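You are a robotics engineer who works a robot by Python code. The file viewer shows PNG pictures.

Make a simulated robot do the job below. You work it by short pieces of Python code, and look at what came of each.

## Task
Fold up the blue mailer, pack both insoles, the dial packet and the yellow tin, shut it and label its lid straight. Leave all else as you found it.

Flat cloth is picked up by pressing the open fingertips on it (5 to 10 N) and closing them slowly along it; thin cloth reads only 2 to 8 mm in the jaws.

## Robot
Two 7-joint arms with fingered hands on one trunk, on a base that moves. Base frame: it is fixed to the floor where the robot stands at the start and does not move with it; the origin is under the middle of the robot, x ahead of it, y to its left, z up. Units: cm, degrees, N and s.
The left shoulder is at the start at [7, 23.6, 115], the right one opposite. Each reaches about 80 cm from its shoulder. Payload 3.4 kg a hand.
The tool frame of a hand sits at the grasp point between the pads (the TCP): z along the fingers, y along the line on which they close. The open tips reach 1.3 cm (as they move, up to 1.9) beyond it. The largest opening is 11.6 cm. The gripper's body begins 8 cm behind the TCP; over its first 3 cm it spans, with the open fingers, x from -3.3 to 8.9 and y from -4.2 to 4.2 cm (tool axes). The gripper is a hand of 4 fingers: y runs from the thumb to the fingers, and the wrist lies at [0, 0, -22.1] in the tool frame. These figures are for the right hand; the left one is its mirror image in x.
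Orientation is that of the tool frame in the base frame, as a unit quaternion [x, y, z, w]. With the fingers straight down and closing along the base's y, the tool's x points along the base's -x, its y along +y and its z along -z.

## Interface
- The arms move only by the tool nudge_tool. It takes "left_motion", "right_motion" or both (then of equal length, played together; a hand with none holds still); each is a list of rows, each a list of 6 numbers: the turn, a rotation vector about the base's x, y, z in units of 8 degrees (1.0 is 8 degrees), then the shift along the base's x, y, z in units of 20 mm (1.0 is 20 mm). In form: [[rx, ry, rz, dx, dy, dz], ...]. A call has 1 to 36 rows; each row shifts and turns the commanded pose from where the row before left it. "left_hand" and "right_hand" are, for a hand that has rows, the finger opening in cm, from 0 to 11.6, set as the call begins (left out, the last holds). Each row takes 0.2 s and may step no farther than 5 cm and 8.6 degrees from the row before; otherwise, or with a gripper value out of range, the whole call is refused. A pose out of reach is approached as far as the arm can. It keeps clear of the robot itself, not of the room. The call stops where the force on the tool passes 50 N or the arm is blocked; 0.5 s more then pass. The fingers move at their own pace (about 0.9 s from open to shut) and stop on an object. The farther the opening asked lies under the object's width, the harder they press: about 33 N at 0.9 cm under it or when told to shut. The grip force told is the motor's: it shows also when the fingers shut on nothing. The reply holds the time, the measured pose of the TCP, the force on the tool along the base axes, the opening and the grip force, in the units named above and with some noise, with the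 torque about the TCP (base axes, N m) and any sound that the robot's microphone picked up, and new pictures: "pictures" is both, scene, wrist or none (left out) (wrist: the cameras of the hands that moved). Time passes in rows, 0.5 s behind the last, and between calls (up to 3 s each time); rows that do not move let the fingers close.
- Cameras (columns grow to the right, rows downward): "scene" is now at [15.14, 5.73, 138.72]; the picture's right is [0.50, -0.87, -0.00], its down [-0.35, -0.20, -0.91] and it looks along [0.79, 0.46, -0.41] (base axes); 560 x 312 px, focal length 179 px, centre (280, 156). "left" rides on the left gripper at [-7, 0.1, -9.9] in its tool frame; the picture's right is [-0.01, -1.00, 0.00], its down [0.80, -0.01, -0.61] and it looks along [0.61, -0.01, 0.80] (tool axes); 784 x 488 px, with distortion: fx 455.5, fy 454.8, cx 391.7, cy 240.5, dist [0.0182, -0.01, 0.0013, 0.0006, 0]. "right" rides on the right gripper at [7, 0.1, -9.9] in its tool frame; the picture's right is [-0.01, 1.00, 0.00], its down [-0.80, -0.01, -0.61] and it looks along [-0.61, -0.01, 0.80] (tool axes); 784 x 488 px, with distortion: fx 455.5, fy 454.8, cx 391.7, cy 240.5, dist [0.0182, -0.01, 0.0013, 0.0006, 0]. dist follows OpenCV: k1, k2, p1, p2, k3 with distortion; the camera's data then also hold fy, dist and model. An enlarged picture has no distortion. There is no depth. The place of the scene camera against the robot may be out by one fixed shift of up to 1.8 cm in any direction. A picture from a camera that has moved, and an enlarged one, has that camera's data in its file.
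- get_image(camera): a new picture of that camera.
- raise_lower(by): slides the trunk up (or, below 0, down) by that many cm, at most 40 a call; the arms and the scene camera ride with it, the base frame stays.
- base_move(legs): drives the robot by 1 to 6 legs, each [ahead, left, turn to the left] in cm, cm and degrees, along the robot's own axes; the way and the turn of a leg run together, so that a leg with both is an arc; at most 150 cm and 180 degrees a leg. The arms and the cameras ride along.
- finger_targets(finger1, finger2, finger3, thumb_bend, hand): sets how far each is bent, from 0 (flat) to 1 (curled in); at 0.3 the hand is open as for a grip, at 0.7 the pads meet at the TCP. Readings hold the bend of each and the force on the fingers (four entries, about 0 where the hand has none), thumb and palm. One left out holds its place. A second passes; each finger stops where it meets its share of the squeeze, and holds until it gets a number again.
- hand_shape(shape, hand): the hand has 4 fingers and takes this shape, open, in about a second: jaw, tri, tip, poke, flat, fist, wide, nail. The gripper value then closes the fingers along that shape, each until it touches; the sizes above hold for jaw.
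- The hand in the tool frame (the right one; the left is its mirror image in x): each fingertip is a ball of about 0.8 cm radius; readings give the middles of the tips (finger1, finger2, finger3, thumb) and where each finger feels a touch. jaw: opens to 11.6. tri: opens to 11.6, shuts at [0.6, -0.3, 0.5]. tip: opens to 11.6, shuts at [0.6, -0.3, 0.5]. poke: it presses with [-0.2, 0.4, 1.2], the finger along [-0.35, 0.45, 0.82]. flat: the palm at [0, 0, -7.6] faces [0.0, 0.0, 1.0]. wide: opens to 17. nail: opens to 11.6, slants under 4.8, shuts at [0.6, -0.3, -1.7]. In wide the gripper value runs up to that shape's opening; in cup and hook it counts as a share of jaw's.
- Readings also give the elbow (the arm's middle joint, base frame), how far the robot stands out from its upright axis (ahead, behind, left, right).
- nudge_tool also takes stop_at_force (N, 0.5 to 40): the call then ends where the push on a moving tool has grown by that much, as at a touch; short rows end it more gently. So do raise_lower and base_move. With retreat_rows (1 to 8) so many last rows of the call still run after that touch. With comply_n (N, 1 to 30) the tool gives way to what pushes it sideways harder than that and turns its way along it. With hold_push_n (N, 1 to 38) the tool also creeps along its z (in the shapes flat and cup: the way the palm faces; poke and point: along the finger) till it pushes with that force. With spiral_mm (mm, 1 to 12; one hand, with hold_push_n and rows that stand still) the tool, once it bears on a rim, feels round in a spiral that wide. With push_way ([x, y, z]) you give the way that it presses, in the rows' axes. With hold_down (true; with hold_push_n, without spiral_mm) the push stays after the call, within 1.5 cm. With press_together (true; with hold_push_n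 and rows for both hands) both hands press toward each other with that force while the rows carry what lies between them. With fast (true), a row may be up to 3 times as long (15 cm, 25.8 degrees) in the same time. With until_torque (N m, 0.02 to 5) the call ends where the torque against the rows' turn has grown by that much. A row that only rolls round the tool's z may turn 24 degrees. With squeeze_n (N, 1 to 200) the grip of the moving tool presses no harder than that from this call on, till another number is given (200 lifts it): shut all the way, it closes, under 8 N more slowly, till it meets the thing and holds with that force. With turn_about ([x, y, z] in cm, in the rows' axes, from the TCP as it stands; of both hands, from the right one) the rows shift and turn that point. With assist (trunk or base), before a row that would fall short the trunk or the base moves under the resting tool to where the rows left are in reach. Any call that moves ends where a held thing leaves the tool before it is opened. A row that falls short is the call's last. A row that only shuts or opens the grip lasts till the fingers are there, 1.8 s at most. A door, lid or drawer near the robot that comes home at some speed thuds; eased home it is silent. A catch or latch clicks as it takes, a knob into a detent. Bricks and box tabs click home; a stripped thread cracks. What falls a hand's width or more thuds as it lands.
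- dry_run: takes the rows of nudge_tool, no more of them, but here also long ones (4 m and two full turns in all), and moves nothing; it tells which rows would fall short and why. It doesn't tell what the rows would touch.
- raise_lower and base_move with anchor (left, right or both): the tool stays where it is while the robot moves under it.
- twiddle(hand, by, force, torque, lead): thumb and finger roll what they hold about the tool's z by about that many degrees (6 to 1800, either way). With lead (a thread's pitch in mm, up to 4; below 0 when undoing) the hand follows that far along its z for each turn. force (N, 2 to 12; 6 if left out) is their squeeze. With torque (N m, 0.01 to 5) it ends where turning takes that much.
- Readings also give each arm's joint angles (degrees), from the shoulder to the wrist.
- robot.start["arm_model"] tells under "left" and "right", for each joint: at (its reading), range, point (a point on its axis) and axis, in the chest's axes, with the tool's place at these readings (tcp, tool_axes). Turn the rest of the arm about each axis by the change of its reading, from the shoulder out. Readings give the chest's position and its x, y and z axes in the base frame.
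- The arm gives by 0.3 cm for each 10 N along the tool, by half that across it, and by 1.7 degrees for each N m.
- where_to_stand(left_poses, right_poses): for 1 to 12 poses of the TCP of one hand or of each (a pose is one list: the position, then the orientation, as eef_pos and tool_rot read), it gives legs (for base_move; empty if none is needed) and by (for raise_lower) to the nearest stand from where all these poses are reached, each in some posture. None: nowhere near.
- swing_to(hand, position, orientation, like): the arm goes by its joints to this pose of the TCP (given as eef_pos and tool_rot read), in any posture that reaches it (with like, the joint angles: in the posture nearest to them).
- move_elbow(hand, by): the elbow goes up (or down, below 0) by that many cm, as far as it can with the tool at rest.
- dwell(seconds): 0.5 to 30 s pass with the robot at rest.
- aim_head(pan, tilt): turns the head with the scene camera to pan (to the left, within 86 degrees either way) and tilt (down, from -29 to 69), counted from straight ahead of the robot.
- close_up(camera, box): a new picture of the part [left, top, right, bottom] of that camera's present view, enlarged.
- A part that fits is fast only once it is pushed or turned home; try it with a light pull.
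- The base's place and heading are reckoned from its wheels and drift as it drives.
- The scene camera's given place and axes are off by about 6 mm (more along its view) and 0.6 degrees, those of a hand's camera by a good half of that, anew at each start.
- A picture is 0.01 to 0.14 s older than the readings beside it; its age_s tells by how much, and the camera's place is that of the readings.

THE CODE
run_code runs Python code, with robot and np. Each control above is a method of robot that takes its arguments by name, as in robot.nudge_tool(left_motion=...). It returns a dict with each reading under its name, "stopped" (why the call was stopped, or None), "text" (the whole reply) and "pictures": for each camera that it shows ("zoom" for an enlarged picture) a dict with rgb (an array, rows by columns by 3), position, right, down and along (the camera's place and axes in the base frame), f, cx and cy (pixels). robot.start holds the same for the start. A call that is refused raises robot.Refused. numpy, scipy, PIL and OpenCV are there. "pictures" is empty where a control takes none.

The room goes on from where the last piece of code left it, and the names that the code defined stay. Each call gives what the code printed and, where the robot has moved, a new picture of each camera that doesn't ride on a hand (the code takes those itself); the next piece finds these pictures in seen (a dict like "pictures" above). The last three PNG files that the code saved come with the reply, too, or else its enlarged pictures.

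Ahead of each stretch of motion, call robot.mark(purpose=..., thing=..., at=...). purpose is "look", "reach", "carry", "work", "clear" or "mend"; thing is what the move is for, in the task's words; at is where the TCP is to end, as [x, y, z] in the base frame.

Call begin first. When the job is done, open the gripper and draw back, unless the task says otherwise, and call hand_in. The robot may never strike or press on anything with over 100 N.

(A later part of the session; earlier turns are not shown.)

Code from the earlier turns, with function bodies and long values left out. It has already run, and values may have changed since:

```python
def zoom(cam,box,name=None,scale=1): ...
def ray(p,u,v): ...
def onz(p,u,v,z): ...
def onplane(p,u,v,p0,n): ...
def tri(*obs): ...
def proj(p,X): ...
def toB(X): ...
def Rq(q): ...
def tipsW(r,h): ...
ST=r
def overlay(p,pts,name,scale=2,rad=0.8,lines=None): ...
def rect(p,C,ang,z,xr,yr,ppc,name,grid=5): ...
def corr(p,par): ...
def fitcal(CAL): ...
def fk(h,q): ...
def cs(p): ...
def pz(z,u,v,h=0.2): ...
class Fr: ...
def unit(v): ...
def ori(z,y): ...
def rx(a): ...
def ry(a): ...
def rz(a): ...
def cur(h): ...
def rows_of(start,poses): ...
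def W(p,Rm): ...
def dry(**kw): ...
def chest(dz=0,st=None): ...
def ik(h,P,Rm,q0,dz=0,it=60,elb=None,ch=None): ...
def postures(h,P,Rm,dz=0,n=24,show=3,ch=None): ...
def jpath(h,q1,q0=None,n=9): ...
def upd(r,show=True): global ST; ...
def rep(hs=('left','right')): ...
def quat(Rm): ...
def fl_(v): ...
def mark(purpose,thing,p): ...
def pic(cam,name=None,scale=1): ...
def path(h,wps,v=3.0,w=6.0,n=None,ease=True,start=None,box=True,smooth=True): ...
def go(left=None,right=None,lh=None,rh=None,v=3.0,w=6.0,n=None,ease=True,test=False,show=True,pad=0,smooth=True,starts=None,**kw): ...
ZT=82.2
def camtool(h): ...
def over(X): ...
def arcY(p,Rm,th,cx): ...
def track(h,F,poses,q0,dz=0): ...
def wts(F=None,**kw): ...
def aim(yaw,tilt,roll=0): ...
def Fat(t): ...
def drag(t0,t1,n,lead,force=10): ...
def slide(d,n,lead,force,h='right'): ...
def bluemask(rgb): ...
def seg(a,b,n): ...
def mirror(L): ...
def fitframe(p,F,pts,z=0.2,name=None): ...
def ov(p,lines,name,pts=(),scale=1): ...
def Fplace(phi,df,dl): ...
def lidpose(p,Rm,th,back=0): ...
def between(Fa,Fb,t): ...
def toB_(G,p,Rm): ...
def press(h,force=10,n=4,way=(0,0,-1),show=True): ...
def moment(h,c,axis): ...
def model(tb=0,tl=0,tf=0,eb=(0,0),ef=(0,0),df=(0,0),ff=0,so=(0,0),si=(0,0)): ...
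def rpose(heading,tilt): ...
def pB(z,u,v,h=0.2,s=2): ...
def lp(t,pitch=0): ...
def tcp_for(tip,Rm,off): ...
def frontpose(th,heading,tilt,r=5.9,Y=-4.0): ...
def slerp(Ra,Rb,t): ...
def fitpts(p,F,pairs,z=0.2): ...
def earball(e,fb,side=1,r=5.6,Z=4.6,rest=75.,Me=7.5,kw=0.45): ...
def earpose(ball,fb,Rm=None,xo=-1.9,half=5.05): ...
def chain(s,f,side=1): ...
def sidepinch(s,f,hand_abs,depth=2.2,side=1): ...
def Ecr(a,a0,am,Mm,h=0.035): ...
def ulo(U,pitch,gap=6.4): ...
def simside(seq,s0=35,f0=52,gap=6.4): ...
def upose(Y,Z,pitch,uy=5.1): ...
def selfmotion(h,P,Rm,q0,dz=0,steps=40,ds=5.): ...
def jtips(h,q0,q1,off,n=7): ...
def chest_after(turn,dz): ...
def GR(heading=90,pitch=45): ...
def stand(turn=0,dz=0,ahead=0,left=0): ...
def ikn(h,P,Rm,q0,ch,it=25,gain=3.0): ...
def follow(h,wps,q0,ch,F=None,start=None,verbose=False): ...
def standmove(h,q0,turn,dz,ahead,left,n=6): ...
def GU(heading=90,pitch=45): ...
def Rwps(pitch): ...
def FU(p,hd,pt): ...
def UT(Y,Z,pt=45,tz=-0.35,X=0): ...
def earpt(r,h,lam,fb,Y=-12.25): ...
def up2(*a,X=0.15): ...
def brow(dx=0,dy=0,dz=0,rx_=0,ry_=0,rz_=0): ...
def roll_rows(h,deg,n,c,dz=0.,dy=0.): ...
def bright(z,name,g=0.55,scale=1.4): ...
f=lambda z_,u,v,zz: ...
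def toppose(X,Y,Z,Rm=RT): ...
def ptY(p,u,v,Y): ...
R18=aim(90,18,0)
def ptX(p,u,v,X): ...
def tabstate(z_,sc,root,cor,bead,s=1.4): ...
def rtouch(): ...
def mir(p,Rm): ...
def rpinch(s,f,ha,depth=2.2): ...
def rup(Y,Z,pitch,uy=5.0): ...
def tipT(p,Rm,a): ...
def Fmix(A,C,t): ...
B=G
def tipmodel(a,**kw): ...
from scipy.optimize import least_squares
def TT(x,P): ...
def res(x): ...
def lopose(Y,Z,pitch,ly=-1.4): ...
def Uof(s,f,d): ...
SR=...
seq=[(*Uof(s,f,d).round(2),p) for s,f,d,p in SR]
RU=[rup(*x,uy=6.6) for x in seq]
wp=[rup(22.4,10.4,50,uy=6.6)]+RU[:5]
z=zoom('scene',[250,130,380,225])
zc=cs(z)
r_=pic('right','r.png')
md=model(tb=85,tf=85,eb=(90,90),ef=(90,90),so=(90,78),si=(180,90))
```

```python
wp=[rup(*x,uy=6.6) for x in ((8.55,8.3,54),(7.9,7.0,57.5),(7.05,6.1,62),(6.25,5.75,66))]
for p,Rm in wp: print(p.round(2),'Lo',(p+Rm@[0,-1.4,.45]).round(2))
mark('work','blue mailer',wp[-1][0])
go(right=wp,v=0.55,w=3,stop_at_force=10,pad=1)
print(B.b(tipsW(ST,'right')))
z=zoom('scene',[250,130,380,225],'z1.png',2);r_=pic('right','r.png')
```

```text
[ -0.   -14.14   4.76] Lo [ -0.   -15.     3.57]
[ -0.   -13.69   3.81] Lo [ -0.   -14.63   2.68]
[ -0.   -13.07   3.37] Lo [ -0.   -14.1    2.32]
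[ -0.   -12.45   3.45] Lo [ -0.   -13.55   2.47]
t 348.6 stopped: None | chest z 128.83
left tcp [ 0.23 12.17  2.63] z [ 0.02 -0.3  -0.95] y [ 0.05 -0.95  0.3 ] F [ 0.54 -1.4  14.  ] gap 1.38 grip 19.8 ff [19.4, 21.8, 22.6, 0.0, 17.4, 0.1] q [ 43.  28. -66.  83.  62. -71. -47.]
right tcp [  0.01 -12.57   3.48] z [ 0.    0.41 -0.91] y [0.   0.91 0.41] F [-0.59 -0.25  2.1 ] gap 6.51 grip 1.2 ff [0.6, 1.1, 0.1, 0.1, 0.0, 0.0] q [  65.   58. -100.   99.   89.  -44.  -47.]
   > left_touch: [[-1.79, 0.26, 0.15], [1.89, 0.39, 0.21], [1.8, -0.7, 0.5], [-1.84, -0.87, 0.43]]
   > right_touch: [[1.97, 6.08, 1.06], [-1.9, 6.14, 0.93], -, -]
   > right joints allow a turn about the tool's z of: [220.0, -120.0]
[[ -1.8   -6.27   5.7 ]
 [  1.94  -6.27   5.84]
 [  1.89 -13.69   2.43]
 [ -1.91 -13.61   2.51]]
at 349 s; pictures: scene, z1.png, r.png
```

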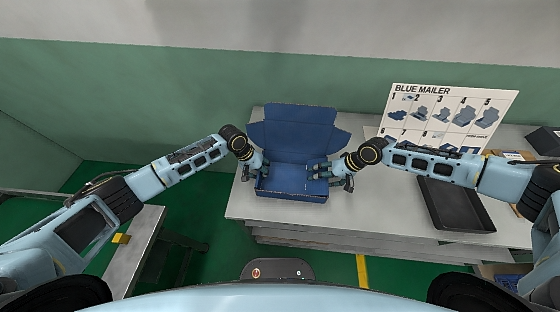

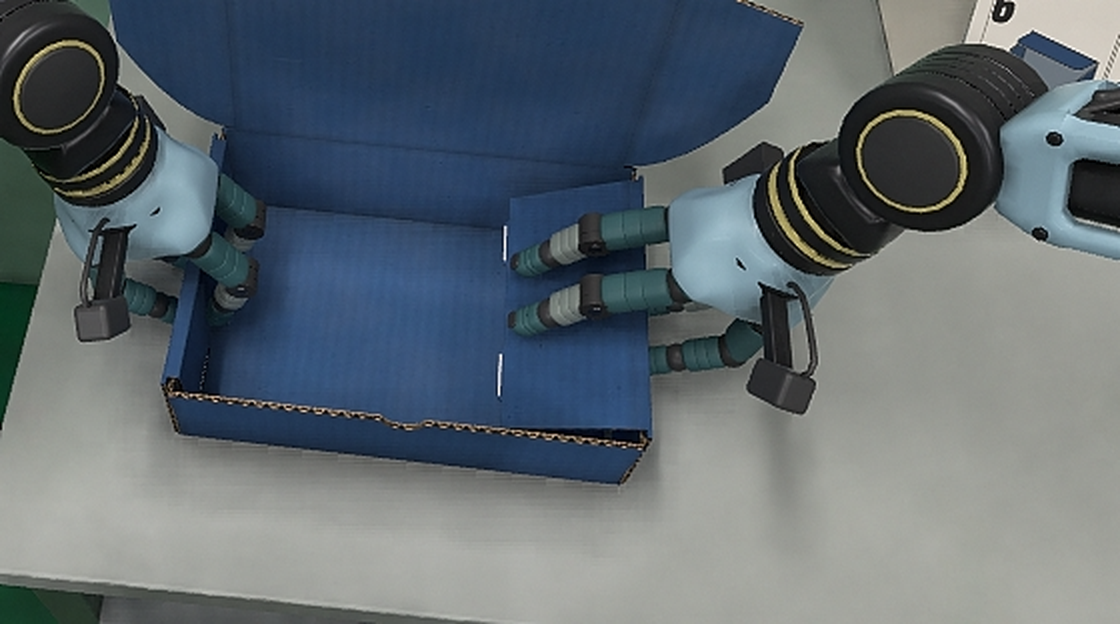

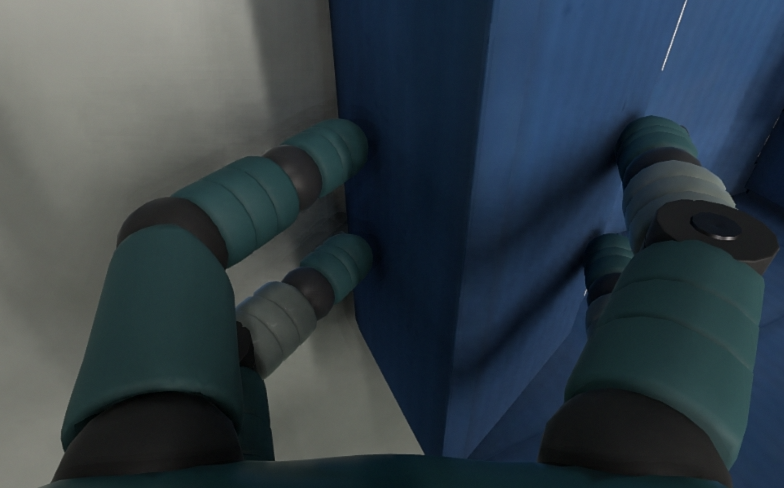

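```python
mark('work','blue mailer',B.b(cur('right')[0]))
upd(robot.finger_targets(finger1=0.71,finger2=0.71,hand='right'),show=False);print(ST['right_bend'],ST['right_finger forces'])
L18=aim(-90,18,0)
mark('clear','blue mailer',[0,12.3,11.5])
go(left=[([0.2,12.3,6],L18),([0,12.0,10.2],L18),([-0.8,10.5,12.3],L18)],lh=3.0,v=2.2,ease=False,show=False);print(ST['right_bend'],ST['right_finger forces'],ST['stopped'])
def ltop(X,Y,Z): return mir(*toppose(X,Y,Z,R18))
wp=[([-3.5,3.0,12.0],L18),ltop(-5.7,10.3,11.0),ltop(-5.9,12.4,9.3)]
print([np.round(p,1) for p,_ in wp]);print(dry(left=path('left',wp))['text'])
print(B.b(tipsW(ST,'right')))
z=zoom('scene',[250,130,380,225],'z1.png',2);r_=pic('right','r.png')
```

```text
[0.29, 0.35, 0.66, 0.65] [0.0, 2.6, 0.3, 0.0, 0.2, 0.1]
[0.29, 0.37, 0.66, 0.67] [0.0, 2.5, 1.1, 0.1, 0.5, 0.0] None
[array([-3.5,  3. , 12. ]), array([-5.7, -3.9,  9.4]), array([-5.9, -6. ,  7.7])]
every row is in reach
left fingertips at the last pose, as now bent (base frame): [[37.7, 80.0, 90.2], [41.4, 81.0, 90.2], [40.2, 85.3, 88.8], [36.6, 84.3, 88.7]]
[[ -1.88  -6.08   5.86]
 [  1.93  -7.03   4.87]
 [  1.86 -13.48   2.34]
 [ -1.93 -13.45   2.44]]
at 352 s; pictures: scene, z1.png, r.png
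```

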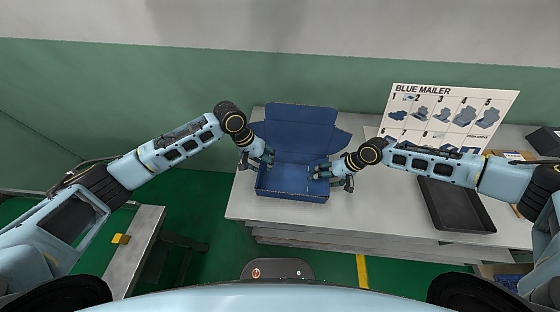

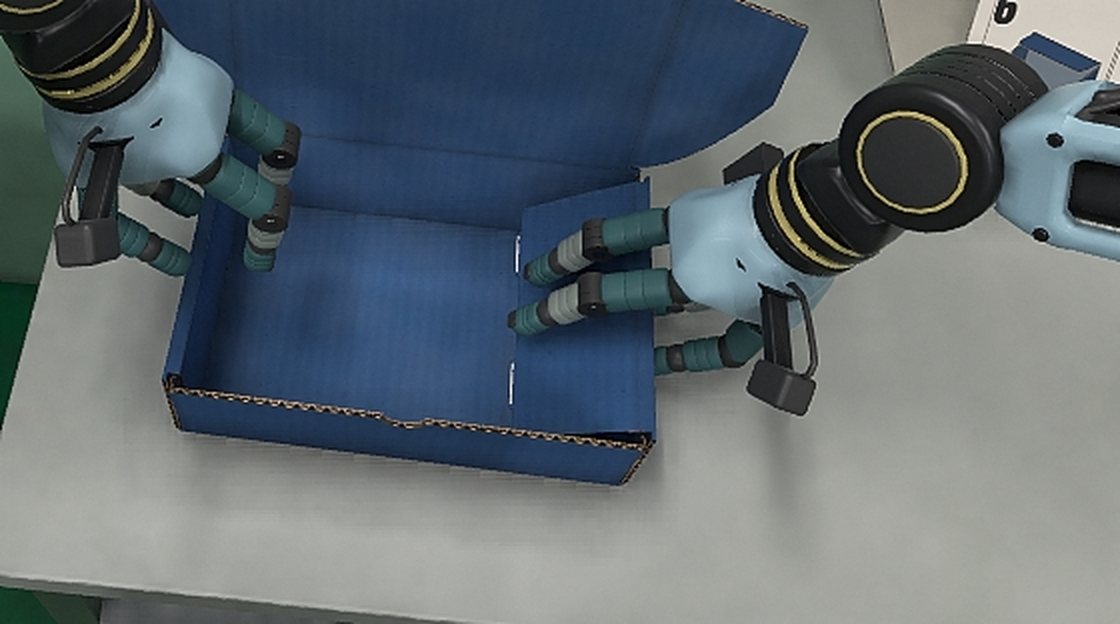

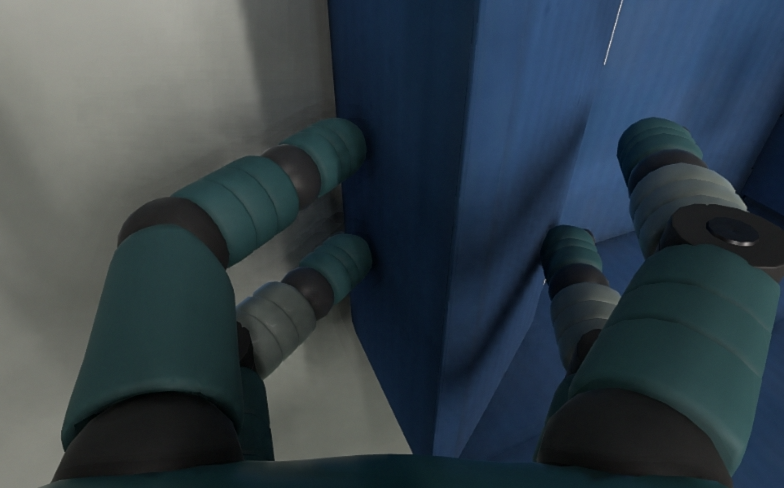

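```python
mark('work','blue mailer',[0,-12.15,3.15])
go(right=[([0,-12.15,3.15],aim(90,19,0))],left=[([-2.2,6.5,12.2],L18)],rh=1.9,lh=11.6,n=4,pad=2,ease=False)
print(B.b(tipsW(ST,'right')))
z=zoom('scene',[250,130,380,225],'z1.png',2);r_=pic('right','r.png');l=pic('left','l.png')
```

```text
t 354.8 stopped: None | chest z 128.85
left tcp [-2.13  6.5  12.32] z [-0.   -0.32 -0.95] y [ 0.   -0.95  0.32] F [-0.37  0.52  0.4 ] gap 11.47 grip 0.1 ff [0.1, 0.0, 0.0, 0.1, 0.0, 0.1] q [ 49.  26. -65.  98.  65. -83. -35.]
right tcp [ -0.12 -12.32   3.2 ] z [-0.    0.32 -0.95] y [0.   0.95 0.32] F [ 0.28 -0.49  0.6 ] gap 3.61 grip 5.4 ff [2.1, 0.6, 1.3, 0.0, 1.7, 0.1] q [  66.   55. -101.  100.   83.  -48.  -40.]
   > right_touch: [[1.79, 4.69, 0.87], [-1.9, 4.79, 1.06], [-1.87, -0.22, 0.59], [1.91, -0.12, 0.66]]
   > left joints allow a turn about the tool's z of: [140.0, -230.0]
   > right joints allow a turn about the tool's z of: [210.0, -130.0]
[[ -2.03  -7.17   4.4 ]
 [  1.77  -6.9    4.33]
 [  1.81 -12.98   2.57]
 [ -2.08 -12.98   2.55]]
at 355 s; pictures: scene, z1.png, r.png, l.png
```

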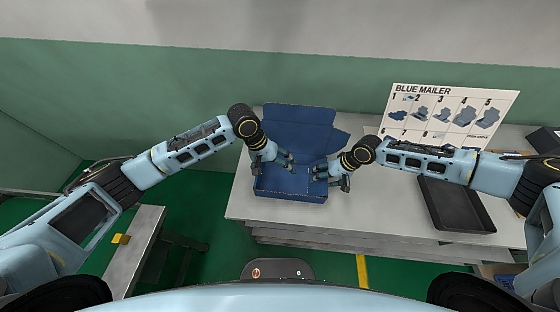

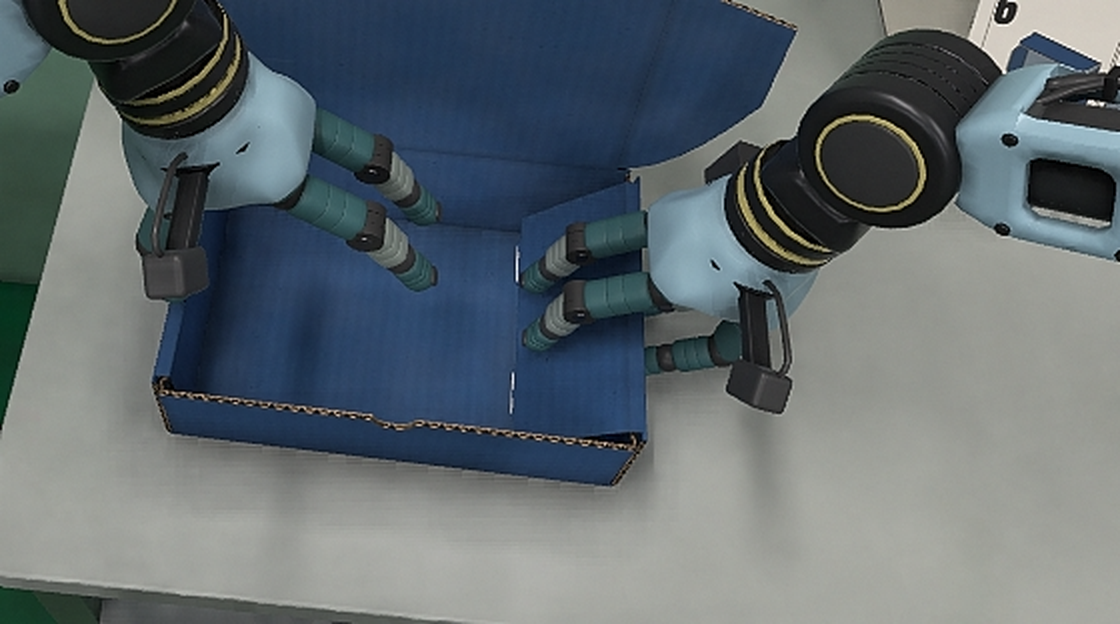

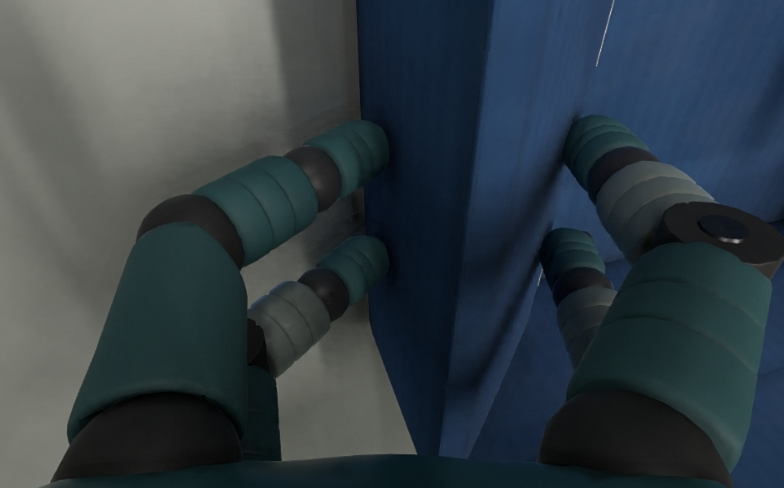

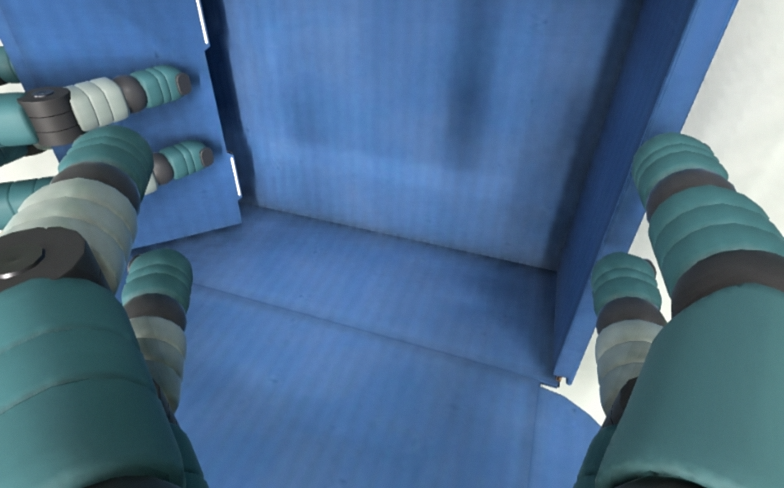

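```python
upd(robot.nudge_tool(right_motion=[brow(0,0.6,0.1)]*2+[brow()]*2,right_hand=3.9),show=False)
print(ST['right_fingertips'],ST['right_bend'],ST['right_finger forces'],ST['right_finger_gap']);print(B.b(tipsW(ST,'right')))
z=zoom('scene',[250,130,380,225],'z1.png',2);r_=pic('right','r.png')
```

```text
[[1.94, 5.58, 0.64], [-1.84, 5.68, 0.7], [-1.93, -0.97, 0.36], [1.93, -1.02, 0.43]] [0.37, 0.36, 0.69, 0.68] [1.4, 0.6, 0.6, 0.1, 0.7, 0.1] 4.05
[[ -2.15  -5.56   4.62]
 [  1.63  -5.44   4.59]
 [  1.73 -11.84   2.75]
 [ -2.13 -11.87   2.67]]
at 356 s; pictures: scene, z1.png, r.png
```

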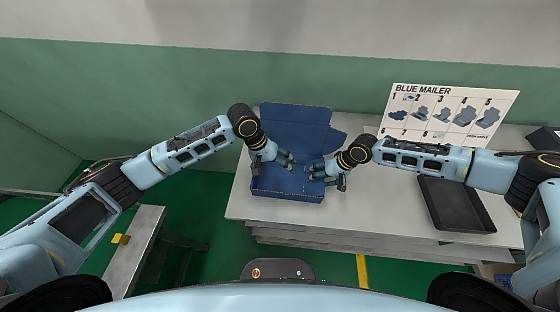

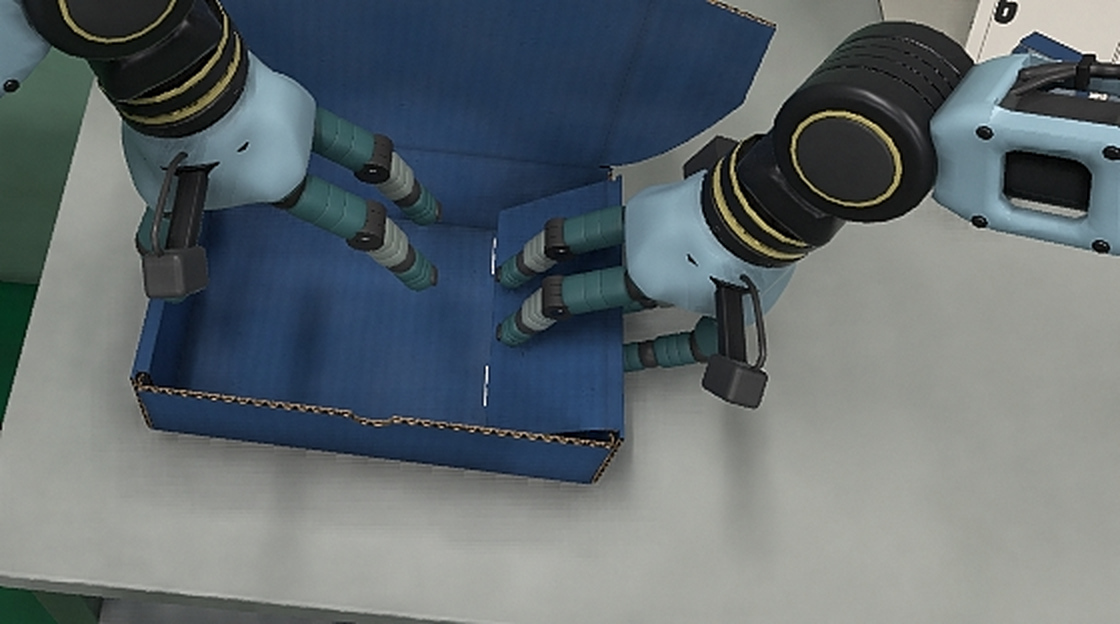

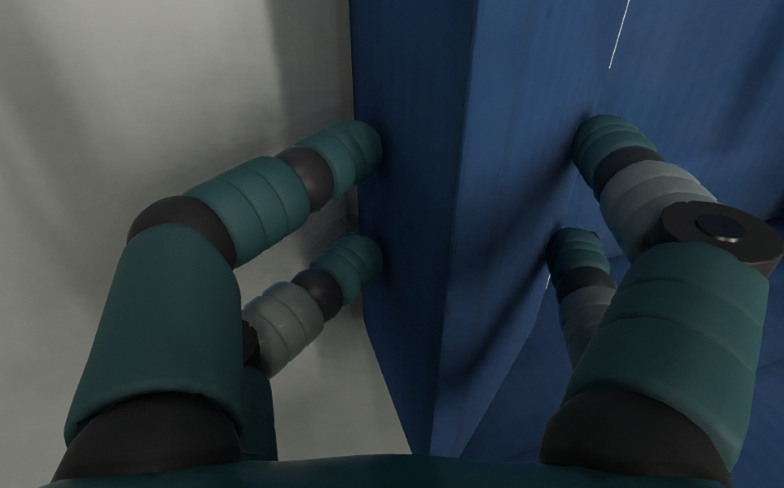

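```python
upd(robot.finger_targets(finger1=0.70,finger2=0.70,finger3=0.70,thumb_bend=0.70,hand='right'),show=False)
print(ST['right_fingertips'],ST['right_bend'],ST['right_finger forces'],ST['right_finger_gap'],ST['right_grasp_force'])
r_=pic('right','r.png')
```

```text
[[1.9, 5.21, 0.55], [-1.88, 5.6, 0.74], [-1.89, -0.98, 0.53], [1.82, -0.92, 0.46]] [0.39, 0.37, 0.68, 0.7] [2.4, 0.0, 0.0, 0.0, 0.3, 0.0] 4.65 1.5
at 358 s; pictures: scene, r.png
```

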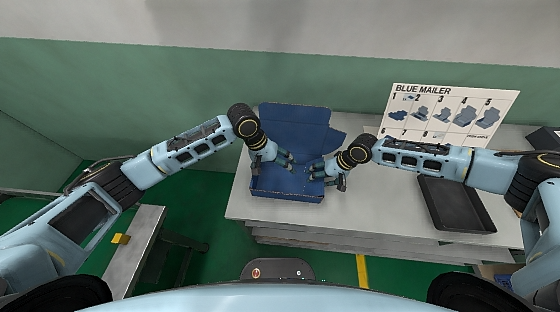

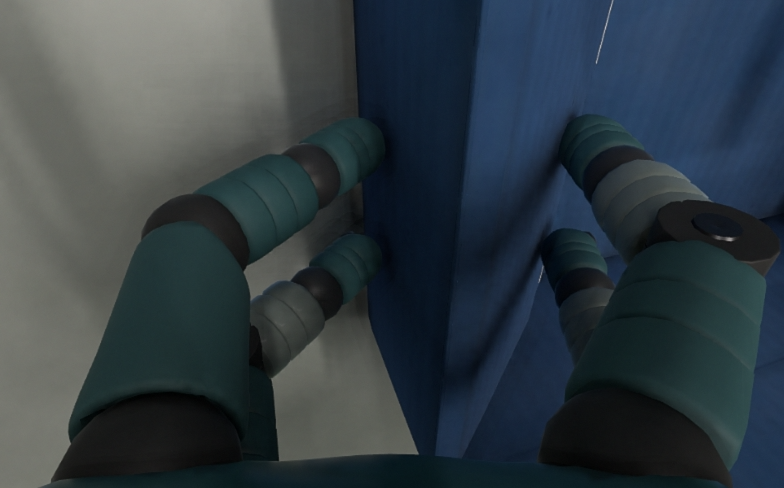

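```python
ps=pic('scene','s.png'); pl=pic('left','l.png'); pr=pic('right','r.png')
print(ST.keys())
print(B.o,B.ang)
```

```text
dict_keys(['stopped', 'text', 'clock', 'left_eef_pos', 'left_tool_rot', 'left_force', 'left_mean force', 'left_wrist_torque', 'left_finger_gap', 'left_grasp_force', 'left_shape', 'left_bend', 'left_finger forces', 'left_fingertips', 'left_joint angles', 'left_elbow', 'right_eef_pos', 'right_tool_rot', 'right_force', 'right_mean force', 'right_wrist_torque', 'right_finger_gap', 'right_grasp_force', 'right_shape', 'right_bend', 'right_finger forces', 'right_fingertips', 'right_touch', 'right_joint angles', 'right_elbow', 'trunk travel left (down, up)', 'robot x, y, heading', 'stands out', 'chest position', 'chest axes', 'head pan, tilt', 'pictures'])
[42.84 90.18 82.2 ] 0.2748891281589402
at 358 s; pictures: s.png, l.png, r.png
```

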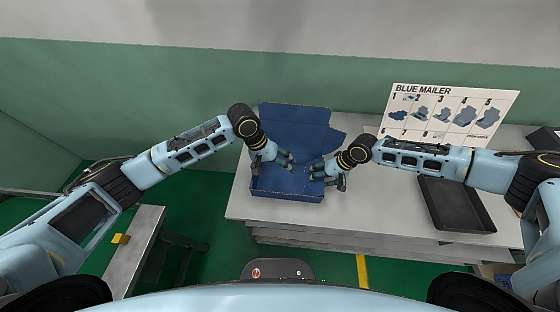

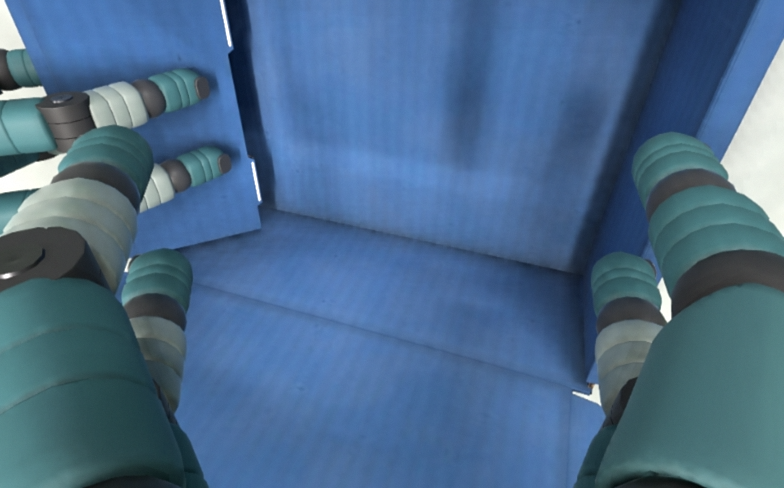

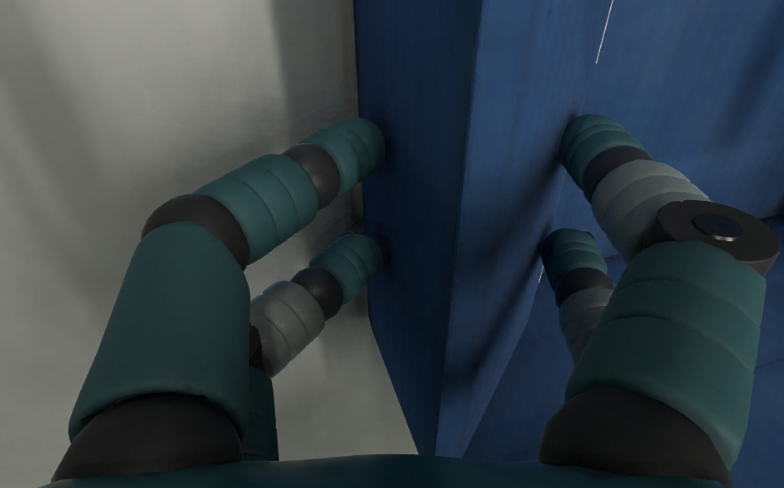

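```python
print(ST['text'])
z=zoom('scene',[235,95,365,215],'z.png')
print(z['rgb'].shape)
ov(z,model(tb=88,tl=0,tf=88,eb=(90,90),ef=(90,90),so=(90,90),si=(180,130)),'zo.png')
```

```text
clock: 357.8
left_eef_pos: [39.0, 95.9, 94.51]
left_tool_rot: [0.978, 0.136, 0.021, 0.16]
left_force: [0.0, 0.3, -0.1]
left_mean force: [0.04, -0.3, -0.23]
left_wrist_torque: [0.01, 0.03, 0.0]
left_finger_gap: 11.47
left_grasp_force: 0.0
left_shape: jaw
left_bend: [0.3, 0.3, 0.3, 0.31]
left_finger forces: [0.1, 0.1, 0.1, 0.0, 0.1, 0.0]
left_fingertips: [[-1.83, 6.61, 0.35], [1.92, 6.55, 0.51], [1.91, -6.63, 0.53], [-1.77, -6.61, 0.43]]
left_joint angles: [49.4, 25.8, -65.3, 98.2, 65.3, -83.0, -34.8]
left_elbow: [11.76, 119.85, 112.87]
right_eef_pos: [45.78, 79.57, 85.72]
right_tool_rot: [-0.135, 0.977, 0.163, -0.024]
right_force: [-0.2, 1.7, 1.3]
right_mean force: [0.36, 0.03, 1.37]
right_wrist_torque: [0.04, 0.06, -0.02]
right_finger_gap: 4.65
right_grasp_force: 1.5
right_shape: fingers
right_bend: [0.39, 0.37, 0.68, 0.7]
right_finger forces: [2.4, 0.0, 0.0, 0.0, 0.3, 0.0]
right_fingertips: [[1.9, 5.21, 0.55], [-1.88, 5.6, 0.74], [-1.89, -0.98, 0.53], [1.82, -0.92, 0.46]]
right_touch: [[1.93, 4.7, 0.94], -, -, [1.99, -0.24, 0.78]]
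right_joint angles: [68.2, 53.6, -103.0, 100.4, 82.6, -47.3, -37.4]
right_elbow: [38.36, 47.44, 121.23]
trunk travel left (down, up): [-79.5, 14.5]
robot x, y, heading: [-0.87, 78.76, 22.5]
stands out: [49.0, 26.3, 40.2, 51.0]
chest position: [-0.28, 78.87, 128.76]
chest axes: [[0.9238, 0.383, -0.0026], [-0.383, 0.9238, 0.0004], [0.0025, 0.0006, 1.0]]
head pan, tilt: [-0.1, 56.1]
(312, 560, 3)
at 358 s; pictures: z.png, zo.png
```

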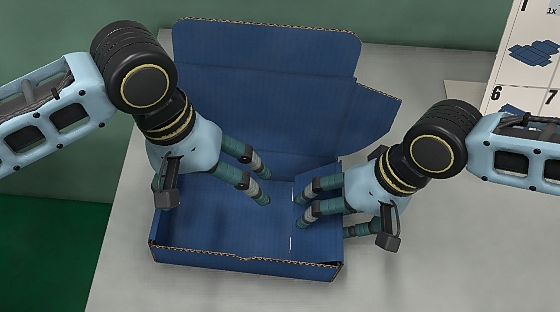

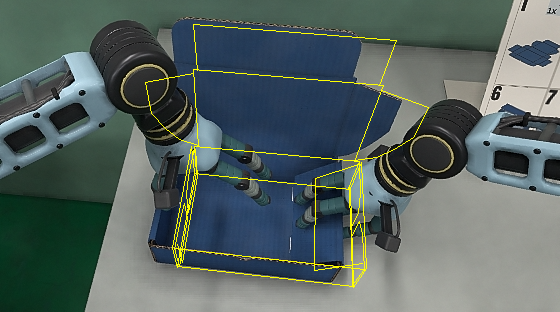

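```python
ov(pl,model(tb=88,tl=0,tf=88,eb=(90,90),ef=(90,90),so=(90,90),si=(180,130)),'lo.png')
ov(pr,model(tb=88,tl=0,tf=88,eb=(90,90),ef=(90,90),so=(90,90),si=(180,130)),'ro.png')
ov(cs(z),model(tb=88,tl=0,tf=88,eb=(90,90),ef=(90,90),so=(90,90),si=(180,130)),'zo.png',pts=np.vstack([tipsW(ST,'left'),tipsW(ST,'right')]),scale=2)
```

```text
at 358 s; pictures: lo.png, ro.png, zo.png
```

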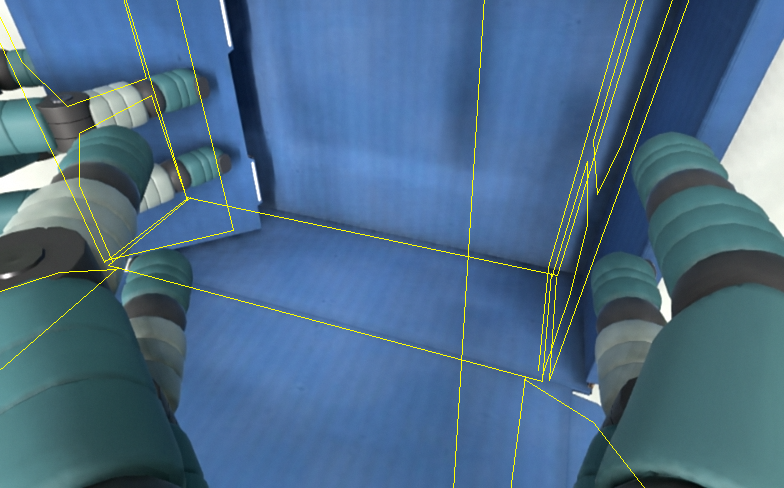

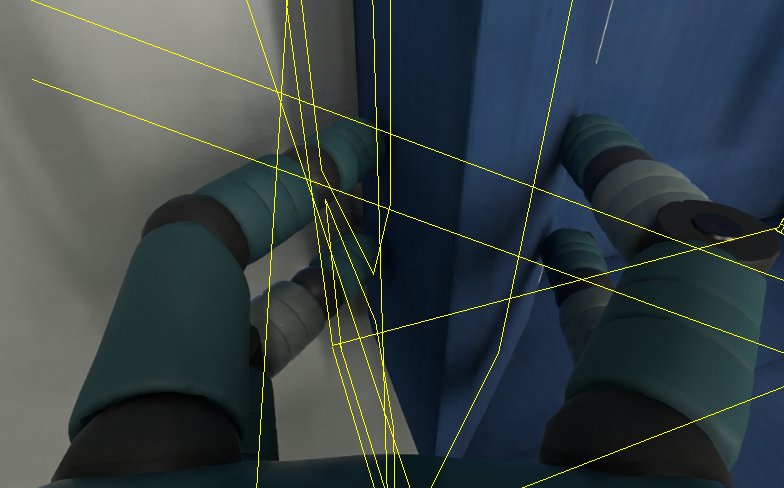

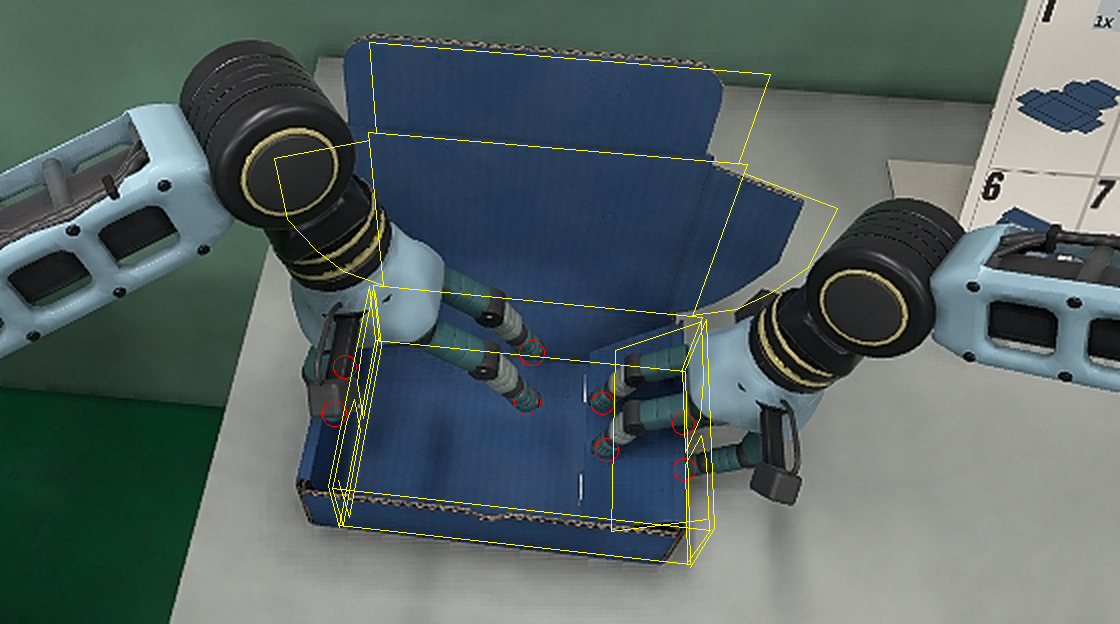

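```python
zc=cs(z)
def fitB(obs,F,show=True):
    def res(x):
        G=Fr(F.w([x[0],x[1],0]),F.ang+np.radians(x[2]));r=[]
        for p,uv,P in obs:
            X=G.w(np.array(P,float)); d=np.dot(X-p['position'],p['along'])/p['f']
            r+=list((proj(p,X)[0]-np.array(uv))*d)
        return np.array(r)
    s=least_squares(res,[0,0,0],loss='soft_l1',f_scale=0.2)
    if show: print('shift',s.x.round(2),'res',s.fun.round(2))
    return Fr(F.w([s.x[0],s.x[1],0]),F.ang+np.radians(s.x[2]))
for nm,uv,zz in (('FBL',(312,522),0.1),('FBR',(666,561),0.1),('FTL',(298,485),7.5),('FTR',(680,530),7.5),('lidR',(675,315),7.5)):
    print(nm,B.b(onz(zc,uv[0]/2,uv[1]/2,ZT+zz)).round(2))
for nm,uv,zz in (('floor back R',(273,208),0.35),('floor back L',(582,273),0.35),('lid notch L',(573,393),7.5)):
    print(nm,B.b(onz(pl,uv[0],uv[1],ZT+zz)).round(2))
for nm,uv,zz in (('outer bottom',(355,30),0.1),('outer bottom',(370,322),0.1)):
    print(nm,B.b(onz(pr,uv[0],uv[1],ZT+zz)).round(2))
print(B.b(tipsW(ST,'right')).round(2))
```

```text
FBL [-7.87 14.63  0.1 ]
FBR [ -7.82 -10.86   0.1 ]
FTL [-8.2  14.55  7.5 ]
FTR [ -8.41 -10.34   7.5 ]
lidR [  8.24 -10.27   7.5 ]
floor back R [ 7.25 -5.52  0.35]
floor back L [ 7.32 13.72  0.35]
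lid notch L [ 8.56 13.64  7.5 ]
outer bottom [ -4.07 -10.83   0.1 ]
outer bottom [  7.25 -10.85   0.1 ]
[[ -1.95  -5.91   4.7 ]
 [  1.83  -5.48   4.63]
 [  1.84 -11.77   2.69]
 [ -1.87 -11.73   2.79]]
at 358 s; pictures: none, as the robot has not moved
```

```python
B=Fr(B.w([0,1.88,0]),B.ang)
P,Rm=cur('right');Rb=B.R.T@Rm;p=B.b(P)
d=Rb[:,1]*2.25
mark('work','blue mailer: right inner wall',p+d)
upd(robot.nudge_tool(right_motion=[brow(*(d*0.6)),brow(*(d*0.4)),[0.]*6,[0.]*6],right_hand=5.3))
print(ST['right_fingertips'],ST['right_bend'],ST['right_shape']);rtouch()
pr=pic('right','r.png');pl=pic('left','l.png')
```

```text
t 359.3 stopped: None | chest z 128.76
left tcp [-2.1   4.78 12.17] z [-0.   -0.32 -0.95] y [ 0.   -0.95  0.32] F [-0.11  1.07  0.3 ] gap 11.47 grip 0.0 ff [0.0, 0.0, 0.0, 0.1, 0.1, 0.1] q [ 49.  26. -65.  98.  65. -83. -35.]
right tcp [ -0.11 -10.84   4.08] z [-0.    0.33 -0.95] y [0.   0.95 0.33] F [0.01 1.87 1.7 ] gap 7.09 grip 0.1 ff [1.3, 0.0, 0.1, 0.1, 0.1, 0.0] q [  69.   51. -102.  101.   81.  -48.  -34.]
   > right_touch: [[1.89, 5.55, 0.95], -, -, -]
   > right joints allow a turn about the tool's z of: [210.0, -140.0]
[[1.96, 6.01, 0.4], [-1.95, 6.29, 0.32], [-1.91, -3.44, 0.52], [1.85, -3.49, 0.36]] [0.34, 0.32, 0.52, 0.51] wide
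[([-2.07, -5.03, 5.66], [0.07, -0.26, -0.67])]
at 360 s; pictures: scene, r.png, l.png
```

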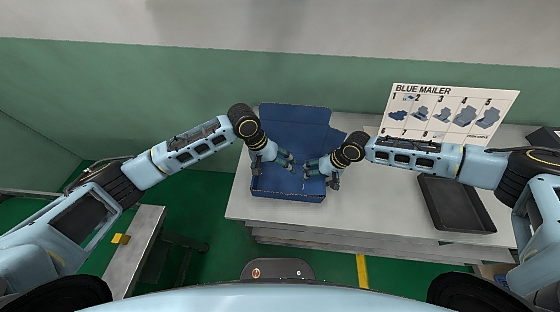

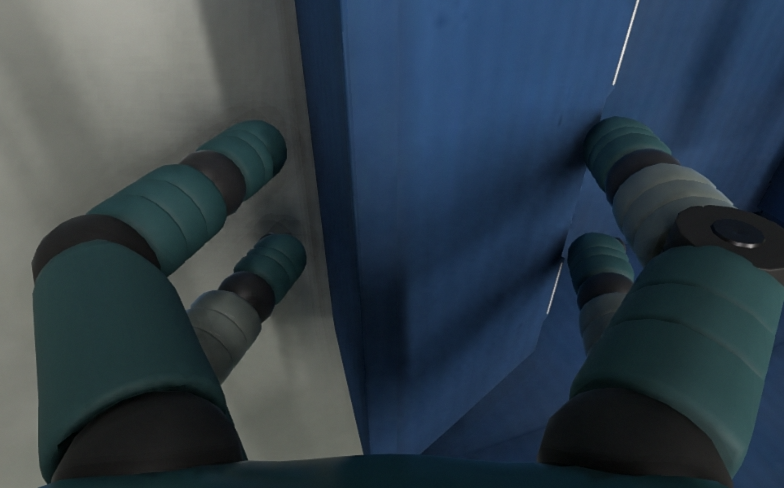

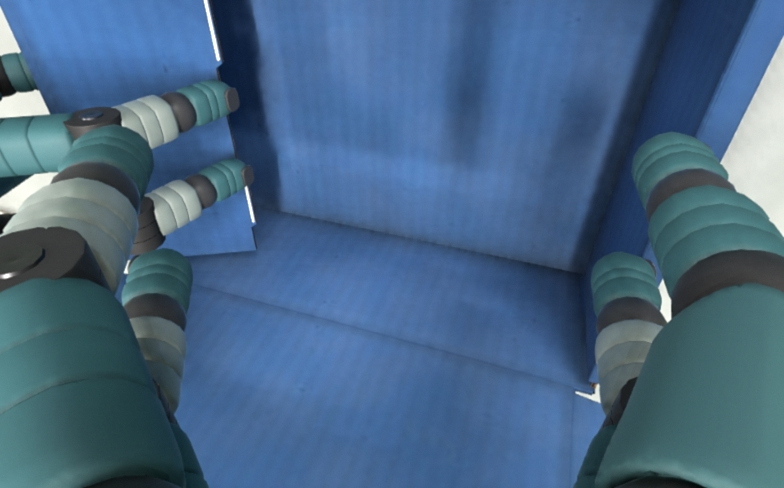

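```python
p=B.b(cur('right')[0])
mark('work','blue mailer: right inner wall',p+[0,-0.9,-0.7])
upd(robot.nudge_tool(right_motion=[[0.]*6]*2+[brow(0,-0.15,-0.12)]*6,right_hand=3.0,squeeze_n=18))
print(ST['right_fingertips'],ST['right_bend'],ST['right_shape']);rtouch()
pr=pic('right','r.png');pl=pic('left','l.png')
```

```text
t 362.5 stopped: None | chest z 128.76
left tcp [-2.1   4.75 12.17] z [-0.   -0.32 -0.95] y [ 0.   -0.95  0.32] F [ 0.52 -0.36 -0.2 ] gap 11.47 grip 0.1 ff [0.0, 0.0, 0.1, 0.0, 0.0, 0.0] q [ 49.  26. -65.  98.  65. -83. -35.]
right tcp [ -0.18 -11.68   3.38] z [-0.    0.32 -0.95] y [0.   0.95 0.32] F [-0.63  0.7  -0.3 ] gap 3.39 grip 8.8 ff [1.3, 2.1, 2.4, 0.1, 1.4, 0.0] q [  68.   52. -102.  100.   81.  -48.  -35.]
   > right_touch: [[1.93, 2.65, 0.63], [-1.87, 2.64, 0.55], [-1.89, -1.15, 0.48], [1.85, -1.15, 0.54]]
   > right joints allow a turn about the tool's z of: [210.0, -130.0]
[[1.88, 3.21, 0.42], [-1.81, 3.21, 0.32], [-1.91, -1.82, 0.28], [1.9, -1.79, 0.26]] [0.53, 0.54, 0.64, 0.61] wide
[([-2.06, -8.51, 4.03], [-0.05, -0.46, -0.38]), ([1.63, -8.54, 4.11], [0.06, -0.47, -0.4]), ([1.72, -13.31, 2.52], [-0.02, 0.7, 0.03]), ([-2.09, -13.29, 2.56], [0.05, 0.7, -0.06])]
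at 363 s; pictures: scene, r.png, l.png
```

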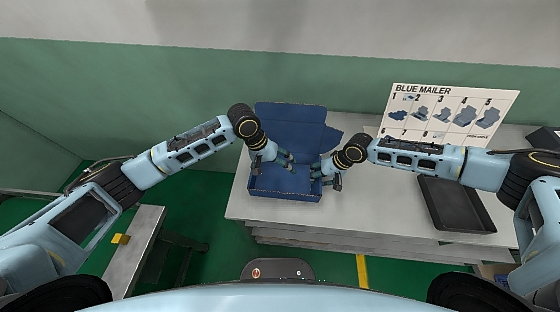

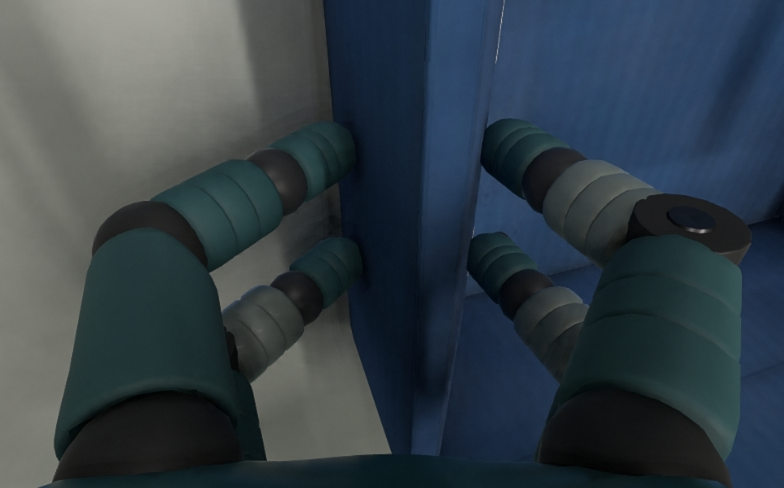

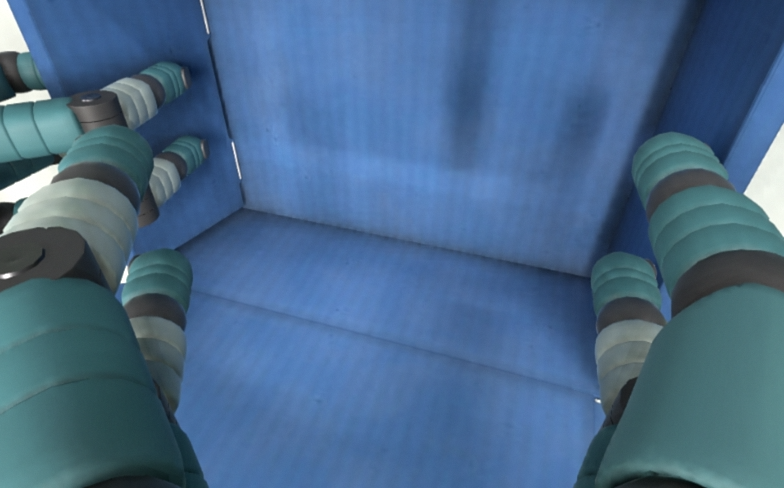

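```python
p=B.b(cur('right')[0])
mark('work','blue mailer: right inner wall',p+[0,-0.9,-0.3])
upd(robot.nudge_tool(right_motion=[[0.]*6]+[brow(0,-0.15,-0.05)]*6+[[0.]*6]*2,right_hand=0.0,squeeze_n=18))
print(ST['right_fingertips'],ST['right_bend'],ST['right_shape']);rtouch()
pr=pic('right','r.png');pl=pic('left','l.png');z=zoom('scene',[235,95,365,215],'z.png',2)
```

```text
t 364.9 stopped: None | chest z 128.76
left tcp [-2.09  4.75 12.17] z [-0.   -0.32 -0.95] y [ 0.   -0.95  0.32] F [ 0.   0.  -0.1] gap 11.47 grip 0.0 ff [0.0, 0.0, 0.1, 0.0, 0.0, 0.0] q [ 49.  26. -65.  98.  65. -83. -35.]
right tcp [ -0.03 -12.51   3.12] z [-0.    0.32 -0.95] y [-0.    0.95  0.32] F [ 0.14  0.48 -0.3 ] gap 2.1 grip 18.1 ff [11.3, 12.5, 11.9, 0.0, 10.9, 0.0] q [  68.   53. -102.  100.   82.  -48.  -37.]
   > right_touch: [[1.86, 1.85, 0.25], [-1.98, 1.75, 0.23], [-1.9, -0.37, 0.24], [1.89, -0.4, 0.32]]
   > right joints allow a turn about the tool's z of: [210.0, -130.0]
[[1.89, 2.34, 0.37], [-1.82, 2.31, 0.42], [-1.92, -0.88, 0.26], [1.87, -0.88, 0.27]] [0.6, 0.6, 0.7, 0.66] wide
[([-1.93, -10.18, 3.53], [0.03, -0.5, -0.04]), ([1.78, -10.19, 3.46], [0.16, -0.59, -0.0]), ([1.89, -13.26, 2.58], [-0.02, 0.48, 0.18]), ([-1.9, -13.26, 2.59], [-0.02, 0.47, 0.11])]
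at 365 s; pictures: scene, r.png, l.png, z.png
```

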